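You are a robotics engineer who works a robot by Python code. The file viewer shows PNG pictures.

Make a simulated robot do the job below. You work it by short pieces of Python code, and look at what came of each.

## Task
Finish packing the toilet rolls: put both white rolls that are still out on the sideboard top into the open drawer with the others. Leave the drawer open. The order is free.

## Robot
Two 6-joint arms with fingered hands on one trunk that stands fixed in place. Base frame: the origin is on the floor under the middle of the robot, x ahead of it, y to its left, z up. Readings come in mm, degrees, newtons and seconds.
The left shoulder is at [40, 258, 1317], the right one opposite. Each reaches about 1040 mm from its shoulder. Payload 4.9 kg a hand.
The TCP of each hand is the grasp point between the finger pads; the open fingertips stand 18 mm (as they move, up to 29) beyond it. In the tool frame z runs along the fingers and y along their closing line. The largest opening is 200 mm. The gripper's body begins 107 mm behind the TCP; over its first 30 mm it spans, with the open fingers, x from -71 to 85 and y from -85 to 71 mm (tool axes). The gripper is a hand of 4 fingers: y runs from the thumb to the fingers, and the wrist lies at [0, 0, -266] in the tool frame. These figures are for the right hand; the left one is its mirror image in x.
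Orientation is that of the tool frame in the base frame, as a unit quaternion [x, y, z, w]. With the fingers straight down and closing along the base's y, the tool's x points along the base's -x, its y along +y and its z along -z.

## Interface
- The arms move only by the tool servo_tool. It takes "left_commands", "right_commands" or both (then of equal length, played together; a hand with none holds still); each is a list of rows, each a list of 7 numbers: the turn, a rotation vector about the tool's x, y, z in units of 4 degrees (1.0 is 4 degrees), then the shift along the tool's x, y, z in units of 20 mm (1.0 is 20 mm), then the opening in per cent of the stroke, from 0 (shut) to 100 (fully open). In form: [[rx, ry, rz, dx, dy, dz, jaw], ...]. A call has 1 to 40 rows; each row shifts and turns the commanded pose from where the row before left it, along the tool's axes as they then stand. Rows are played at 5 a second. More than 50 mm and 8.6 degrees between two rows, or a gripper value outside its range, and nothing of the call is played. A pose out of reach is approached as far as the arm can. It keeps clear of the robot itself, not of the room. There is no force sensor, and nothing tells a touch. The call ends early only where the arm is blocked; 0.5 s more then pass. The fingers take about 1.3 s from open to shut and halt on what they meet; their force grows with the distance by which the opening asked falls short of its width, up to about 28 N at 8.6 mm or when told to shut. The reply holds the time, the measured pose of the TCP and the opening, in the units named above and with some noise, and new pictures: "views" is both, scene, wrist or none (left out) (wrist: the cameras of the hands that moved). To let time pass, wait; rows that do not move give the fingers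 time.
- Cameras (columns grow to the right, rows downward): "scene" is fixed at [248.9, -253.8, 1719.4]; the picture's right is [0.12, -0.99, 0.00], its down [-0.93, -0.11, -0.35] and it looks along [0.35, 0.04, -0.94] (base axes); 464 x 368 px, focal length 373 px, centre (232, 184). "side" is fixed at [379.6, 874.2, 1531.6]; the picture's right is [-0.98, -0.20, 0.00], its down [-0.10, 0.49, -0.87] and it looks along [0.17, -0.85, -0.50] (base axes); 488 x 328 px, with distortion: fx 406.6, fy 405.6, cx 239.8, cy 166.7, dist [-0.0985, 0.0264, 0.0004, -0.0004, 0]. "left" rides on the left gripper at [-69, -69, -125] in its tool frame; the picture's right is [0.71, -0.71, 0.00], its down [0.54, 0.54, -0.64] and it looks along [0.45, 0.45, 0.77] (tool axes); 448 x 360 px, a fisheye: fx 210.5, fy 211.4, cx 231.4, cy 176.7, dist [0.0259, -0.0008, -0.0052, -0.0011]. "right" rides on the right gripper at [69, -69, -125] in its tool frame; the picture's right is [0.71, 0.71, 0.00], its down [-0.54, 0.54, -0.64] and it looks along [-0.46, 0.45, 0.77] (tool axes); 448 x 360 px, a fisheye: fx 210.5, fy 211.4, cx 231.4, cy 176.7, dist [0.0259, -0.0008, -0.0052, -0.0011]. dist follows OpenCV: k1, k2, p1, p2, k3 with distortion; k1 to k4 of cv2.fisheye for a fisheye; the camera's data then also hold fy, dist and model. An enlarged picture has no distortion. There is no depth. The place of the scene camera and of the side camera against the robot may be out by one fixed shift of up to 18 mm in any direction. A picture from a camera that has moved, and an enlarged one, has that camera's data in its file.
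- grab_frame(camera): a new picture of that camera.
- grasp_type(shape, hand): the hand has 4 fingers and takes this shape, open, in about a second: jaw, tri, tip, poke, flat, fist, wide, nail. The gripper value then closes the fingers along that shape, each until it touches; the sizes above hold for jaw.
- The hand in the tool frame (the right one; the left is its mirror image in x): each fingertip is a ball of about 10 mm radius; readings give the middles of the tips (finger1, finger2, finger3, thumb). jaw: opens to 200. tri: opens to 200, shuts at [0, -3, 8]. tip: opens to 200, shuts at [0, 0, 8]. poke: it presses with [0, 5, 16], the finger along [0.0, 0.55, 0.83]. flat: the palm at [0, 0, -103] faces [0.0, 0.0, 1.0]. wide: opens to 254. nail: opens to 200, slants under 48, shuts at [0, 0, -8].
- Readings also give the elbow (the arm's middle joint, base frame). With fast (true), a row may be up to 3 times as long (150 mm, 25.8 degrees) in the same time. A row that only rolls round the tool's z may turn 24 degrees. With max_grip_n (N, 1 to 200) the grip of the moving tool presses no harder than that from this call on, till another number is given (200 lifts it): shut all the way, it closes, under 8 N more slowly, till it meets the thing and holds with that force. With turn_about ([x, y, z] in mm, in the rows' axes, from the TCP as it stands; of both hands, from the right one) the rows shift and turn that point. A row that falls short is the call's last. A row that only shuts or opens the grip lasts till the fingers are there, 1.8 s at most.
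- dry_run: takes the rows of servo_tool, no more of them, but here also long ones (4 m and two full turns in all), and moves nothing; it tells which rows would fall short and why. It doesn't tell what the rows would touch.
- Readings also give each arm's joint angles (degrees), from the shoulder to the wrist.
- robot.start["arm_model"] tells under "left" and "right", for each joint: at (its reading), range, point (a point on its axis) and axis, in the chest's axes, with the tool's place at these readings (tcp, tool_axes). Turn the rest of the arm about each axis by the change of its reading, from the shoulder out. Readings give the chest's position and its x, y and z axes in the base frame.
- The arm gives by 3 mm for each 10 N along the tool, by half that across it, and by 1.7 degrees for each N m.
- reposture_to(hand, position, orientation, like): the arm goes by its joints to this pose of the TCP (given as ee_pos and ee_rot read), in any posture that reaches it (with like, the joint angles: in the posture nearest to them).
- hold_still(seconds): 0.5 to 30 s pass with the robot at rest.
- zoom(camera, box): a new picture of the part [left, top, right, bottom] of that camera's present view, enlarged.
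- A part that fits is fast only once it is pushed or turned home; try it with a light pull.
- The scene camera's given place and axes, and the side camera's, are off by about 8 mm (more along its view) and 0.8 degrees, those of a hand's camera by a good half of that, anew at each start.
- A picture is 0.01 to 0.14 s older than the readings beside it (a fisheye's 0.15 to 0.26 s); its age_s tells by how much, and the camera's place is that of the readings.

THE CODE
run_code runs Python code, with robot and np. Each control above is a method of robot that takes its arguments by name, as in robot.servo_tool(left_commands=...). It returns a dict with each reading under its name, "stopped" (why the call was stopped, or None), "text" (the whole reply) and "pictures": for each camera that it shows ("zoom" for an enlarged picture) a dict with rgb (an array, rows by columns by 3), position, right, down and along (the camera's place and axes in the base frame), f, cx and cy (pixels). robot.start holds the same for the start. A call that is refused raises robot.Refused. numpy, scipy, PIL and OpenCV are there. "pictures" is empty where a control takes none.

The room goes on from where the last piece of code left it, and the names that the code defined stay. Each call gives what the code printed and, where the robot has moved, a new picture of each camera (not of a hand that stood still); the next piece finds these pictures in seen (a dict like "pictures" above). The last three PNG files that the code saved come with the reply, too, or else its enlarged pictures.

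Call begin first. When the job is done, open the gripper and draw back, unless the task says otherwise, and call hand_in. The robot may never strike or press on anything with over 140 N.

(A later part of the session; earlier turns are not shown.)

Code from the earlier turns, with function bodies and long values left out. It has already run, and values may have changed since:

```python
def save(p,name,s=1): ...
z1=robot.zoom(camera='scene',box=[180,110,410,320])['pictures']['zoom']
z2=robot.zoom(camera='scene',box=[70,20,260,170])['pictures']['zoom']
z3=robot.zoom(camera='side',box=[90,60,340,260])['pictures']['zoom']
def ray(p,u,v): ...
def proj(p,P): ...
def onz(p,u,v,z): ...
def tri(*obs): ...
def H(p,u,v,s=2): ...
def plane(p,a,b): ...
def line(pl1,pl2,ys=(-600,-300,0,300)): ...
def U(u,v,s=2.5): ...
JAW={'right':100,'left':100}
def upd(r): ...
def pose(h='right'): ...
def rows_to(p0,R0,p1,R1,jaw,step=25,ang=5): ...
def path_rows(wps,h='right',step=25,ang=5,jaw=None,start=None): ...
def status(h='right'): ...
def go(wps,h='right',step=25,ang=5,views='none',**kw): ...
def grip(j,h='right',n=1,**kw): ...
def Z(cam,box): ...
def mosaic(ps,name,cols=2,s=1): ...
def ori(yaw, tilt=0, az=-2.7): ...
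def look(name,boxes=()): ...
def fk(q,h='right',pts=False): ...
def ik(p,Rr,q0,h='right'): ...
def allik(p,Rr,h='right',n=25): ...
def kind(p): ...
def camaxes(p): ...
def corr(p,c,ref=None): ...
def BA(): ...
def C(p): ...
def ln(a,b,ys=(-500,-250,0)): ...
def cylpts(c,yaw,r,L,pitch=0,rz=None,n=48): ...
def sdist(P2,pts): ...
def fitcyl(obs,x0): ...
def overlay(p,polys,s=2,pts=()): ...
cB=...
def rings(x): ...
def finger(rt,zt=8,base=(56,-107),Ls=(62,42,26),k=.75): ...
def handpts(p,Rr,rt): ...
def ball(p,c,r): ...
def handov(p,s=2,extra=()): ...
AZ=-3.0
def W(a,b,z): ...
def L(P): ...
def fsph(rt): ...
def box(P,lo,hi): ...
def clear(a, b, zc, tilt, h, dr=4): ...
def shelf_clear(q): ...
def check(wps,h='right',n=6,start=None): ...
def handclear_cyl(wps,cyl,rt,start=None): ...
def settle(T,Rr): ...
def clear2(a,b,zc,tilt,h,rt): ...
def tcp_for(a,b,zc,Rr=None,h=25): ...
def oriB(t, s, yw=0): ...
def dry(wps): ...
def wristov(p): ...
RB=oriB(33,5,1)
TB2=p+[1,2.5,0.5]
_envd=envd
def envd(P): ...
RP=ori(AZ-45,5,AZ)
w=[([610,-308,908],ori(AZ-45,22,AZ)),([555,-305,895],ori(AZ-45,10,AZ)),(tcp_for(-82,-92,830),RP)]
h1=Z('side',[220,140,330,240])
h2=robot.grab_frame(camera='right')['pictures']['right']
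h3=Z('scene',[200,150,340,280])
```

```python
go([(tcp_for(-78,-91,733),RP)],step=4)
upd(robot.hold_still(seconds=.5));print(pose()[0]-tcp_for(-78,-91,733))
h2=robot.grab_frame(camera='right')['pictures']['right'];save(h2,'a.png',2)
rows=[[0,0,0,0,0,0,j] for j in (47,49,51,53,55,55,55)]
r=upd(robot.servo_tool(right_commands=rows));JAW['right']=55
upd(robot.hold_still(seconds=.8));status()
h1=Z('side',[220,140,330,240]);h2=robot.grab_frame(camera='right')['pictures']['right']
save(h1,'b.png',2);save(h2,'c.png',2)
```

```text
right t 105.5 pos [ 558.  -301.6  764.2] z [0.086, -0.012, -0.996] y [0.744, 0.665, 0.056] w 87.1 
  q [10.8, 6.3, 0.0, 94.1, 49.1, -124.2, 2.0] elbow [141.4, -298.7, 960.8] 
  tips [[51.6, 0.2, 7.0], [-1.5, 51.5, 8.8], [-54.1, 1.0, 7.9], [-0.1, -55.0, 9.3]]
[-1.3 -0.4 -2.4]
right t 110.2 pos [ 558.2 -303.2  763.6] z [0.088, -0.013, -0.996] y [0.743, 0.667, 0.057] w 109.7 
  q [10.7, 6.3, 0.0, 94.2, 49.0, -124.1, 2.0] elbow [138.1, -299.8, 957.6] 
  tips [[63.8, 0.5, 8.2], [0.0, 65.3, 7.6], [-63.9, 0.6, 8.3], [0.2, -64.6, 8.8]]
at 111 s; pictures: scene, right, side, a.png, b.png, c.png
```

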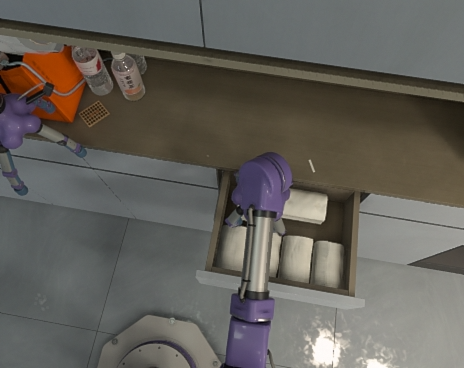

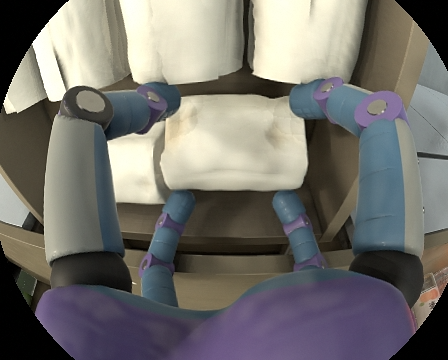

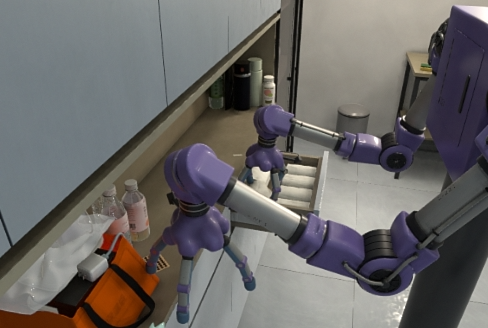

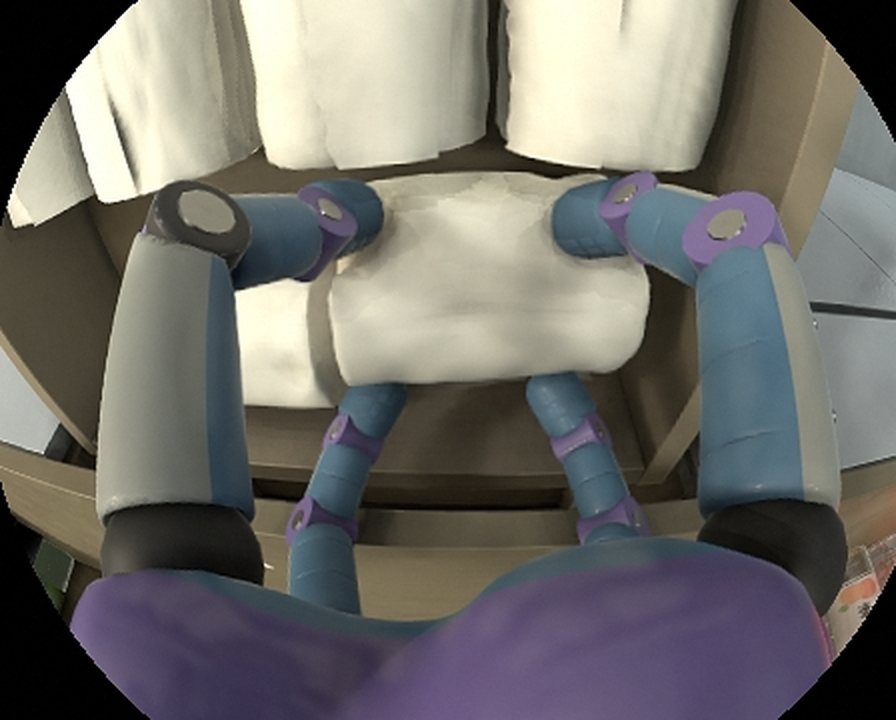

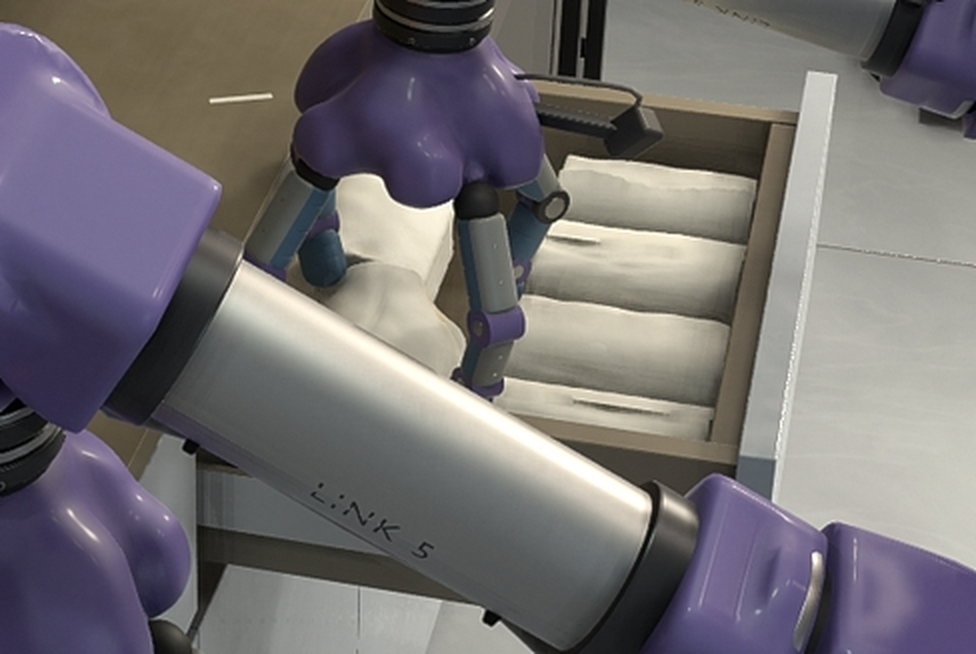

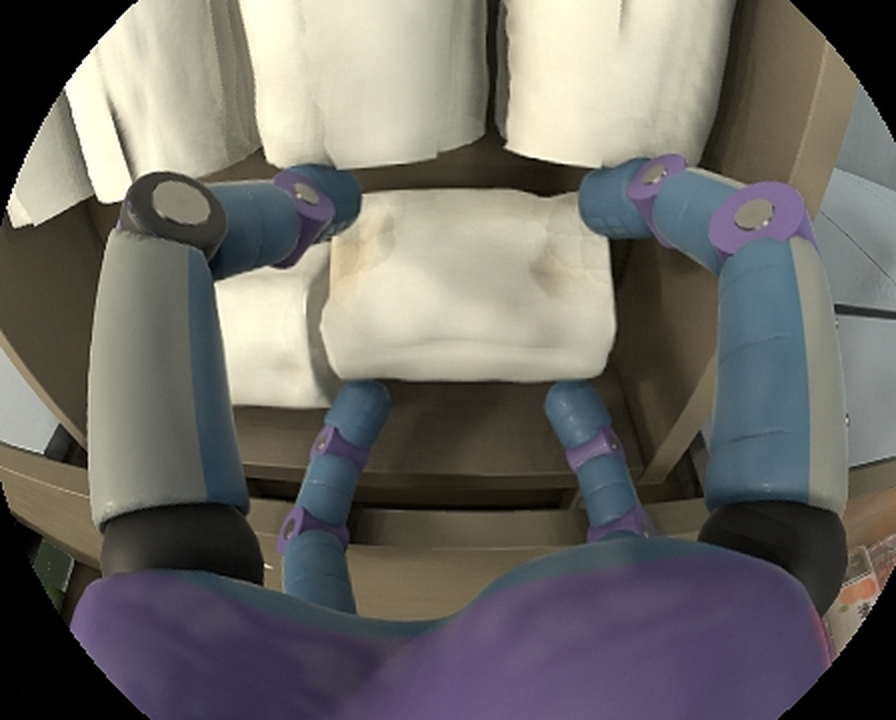

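```python
p,_=pose()
go([(p+[-1,0,30],RP)],step=6)
w=[(p+[-18,0,115],RP),([500,-430,930],ori(AZ-45,8,AZ)),([470,-600,980],ori(-35,3,AZ))]
check(w)
go(w[:1],step=18)
go(w[1:],step=25,ang=4)
grip(100,max_grip_n=200)
upd(robot.hold_still(seconds=4))
f1=Z('scene',[180,110,410,320]);f2=Z('scene',[70,20,260,170]);f3=Z('side',[90,60,340,260])
mosaic([z1,f1,z2,f2],'a.png',2,1.3);mosaic([z3,f3],'b.png',2,1.3)
```

```text
right t 115.3 pos [ 557.3 -303.7  794.2] z [0.087, -0.002, -0.996] y [0.744, 0.665, 0.064] w 109.7 
  q [11.6, 7.2, 0.0, 97.5, 54.8, -130.8, 6.8] elbow [144.8, -305.6, 959.2] 
  tips [[63.8, 0.5, 8.2], [0.0, 65.3, 7.6], [-63.9, 0.6, 8.3], [0.2, -64.6, 8.8]]
[ 540.2 -303.2  878.6] err 0.0 shelf 59.8 q [  13.7    8.8    0.   107.4   76.7 -156.4   28.1] elbow [ 159.2 -315.5  966.8] wrist [ 517.1 -301.9 1143.3]
[ 500. -430.  930.] err 0.0 shelf 63.4 q [   5.8   45.6    0.   114.5   96.  -132.7   24.5] elbow [  99.  -524.8 1060.8] wrist [ 463.1 -428.  1193.1]
[ 470. -600.  980.] err 6.2 shelf 82.3 q [ -9.7  90.    0.   99.4 115.9 -93.7 -17.3] elbow [  72.3 -631.3 1311.8] wrist [ 464.4 -598.5 1244.7]
right hand would fall short: row 10 (row 10: the arm can't take that pose from this posture; short by 34.0 mm and 3.0 degrees; no clear posture reaches the last pose from here; it does with the tool turned by [-12.0, 9.0, -1.0] degrees about the base axes)
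right t 116.8 pos [ 540.9 -305.1  879.4] z [0.09, -0.003, -0.996] y [0.74, 0.67, 0.065] w 109.8 
  q [13.8, 9.2, 0.0, 107.4, 77.0, -156.2, 27.9] elbow [159.7, -318.8, 966.5] 
  tips [[63.8, 0.5, 8.2], [0.0, 65.3, 7.6], [-63.9, 0.6, 8.3], [0.2, -64.6, 8.8]]
right t 119.8 pos [ 476.7 -570.2  971. ] z [0.06, -0.003, -0.998] y [0.599, 0.8, 0.034] w 109.8 
  q [-7.8, 85.7, 0.0, 103.4, 112.2, -96.0, -10.5] elbow [67.0, -629.5, 1285.9] 
  tips [[63.8, 0.5, 8.2], [0.0, 65.3, 7.6], [-63.9, 0.6, 8.3], [0.2, -64.6, 8.8]]
w 199.4 [[110.4, 0.1, 8.3], [-0.1, 110.0, 8.1], [-109.9, -0.8, 7.6], [-0.2, -109.7, 8.1]]
at 125 s; pictures: scene, right, side, a.png, b.png
```

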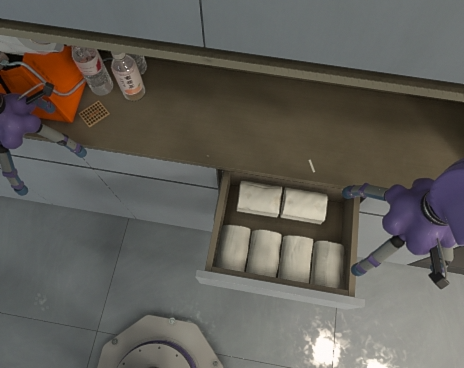

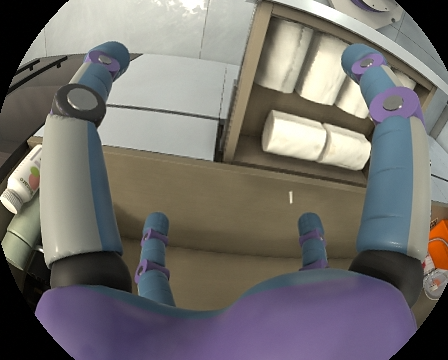

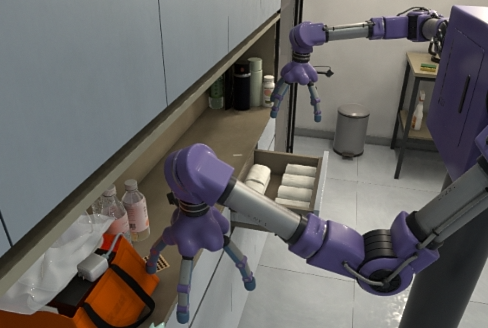

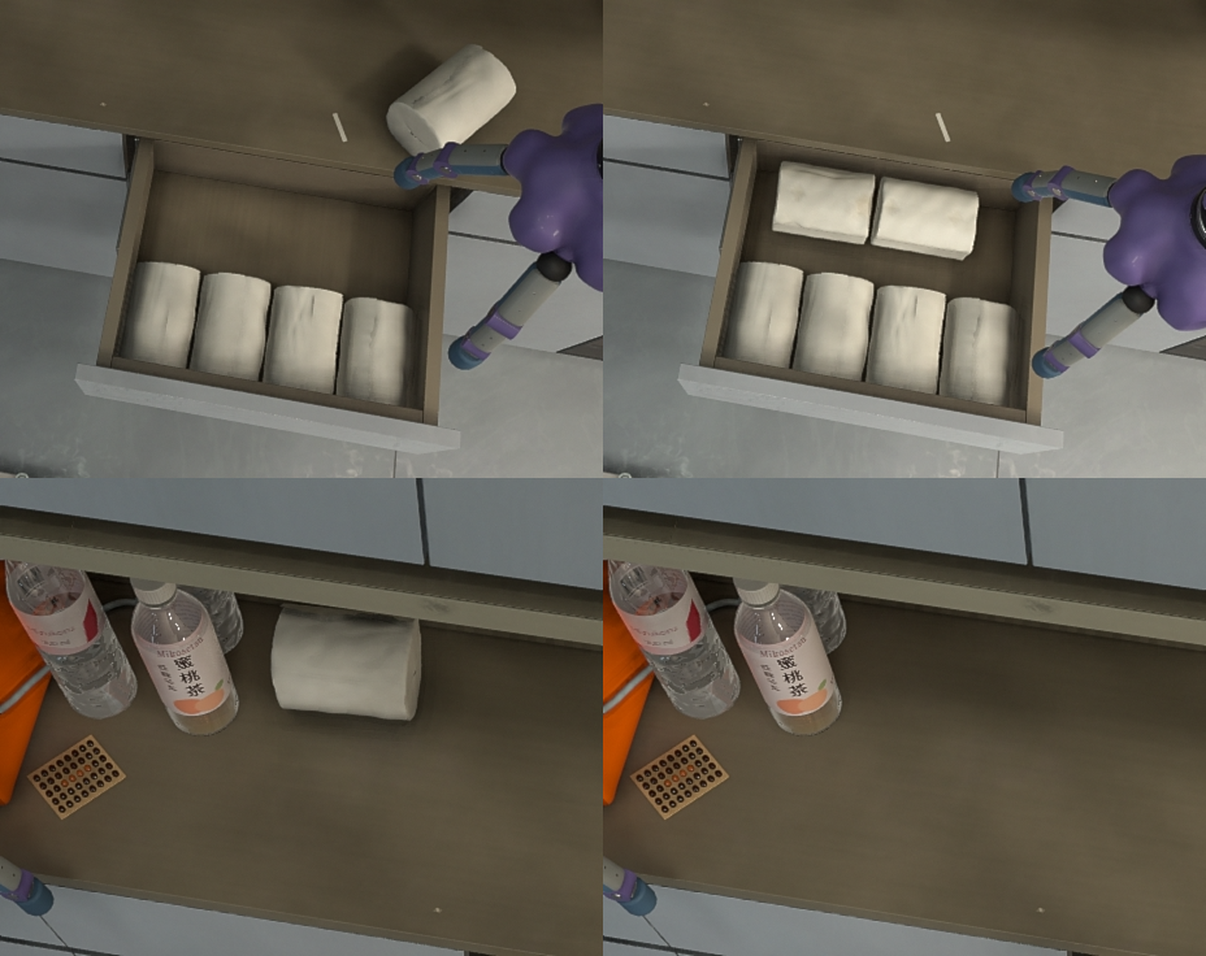

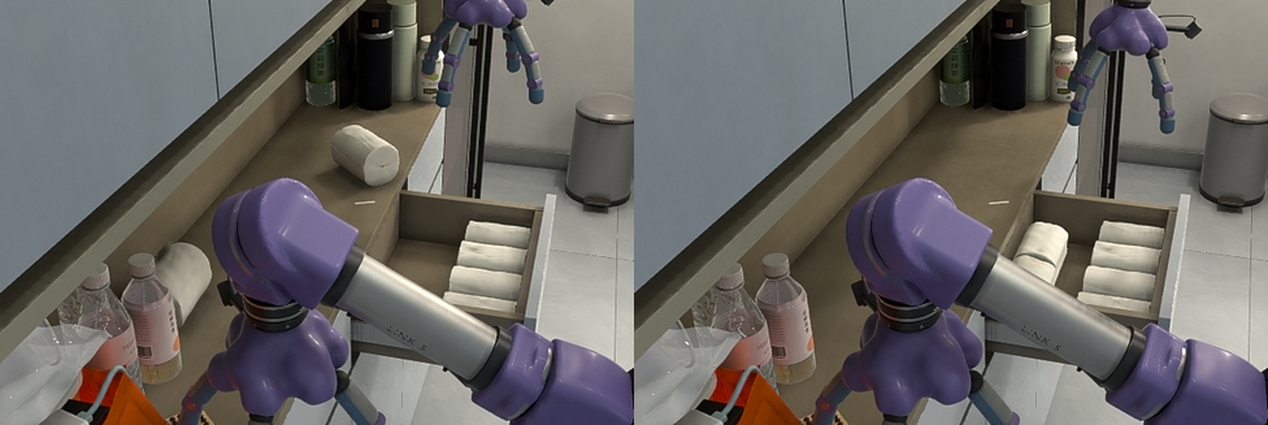

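Request:
hand_in()

```text
Handed in.
```

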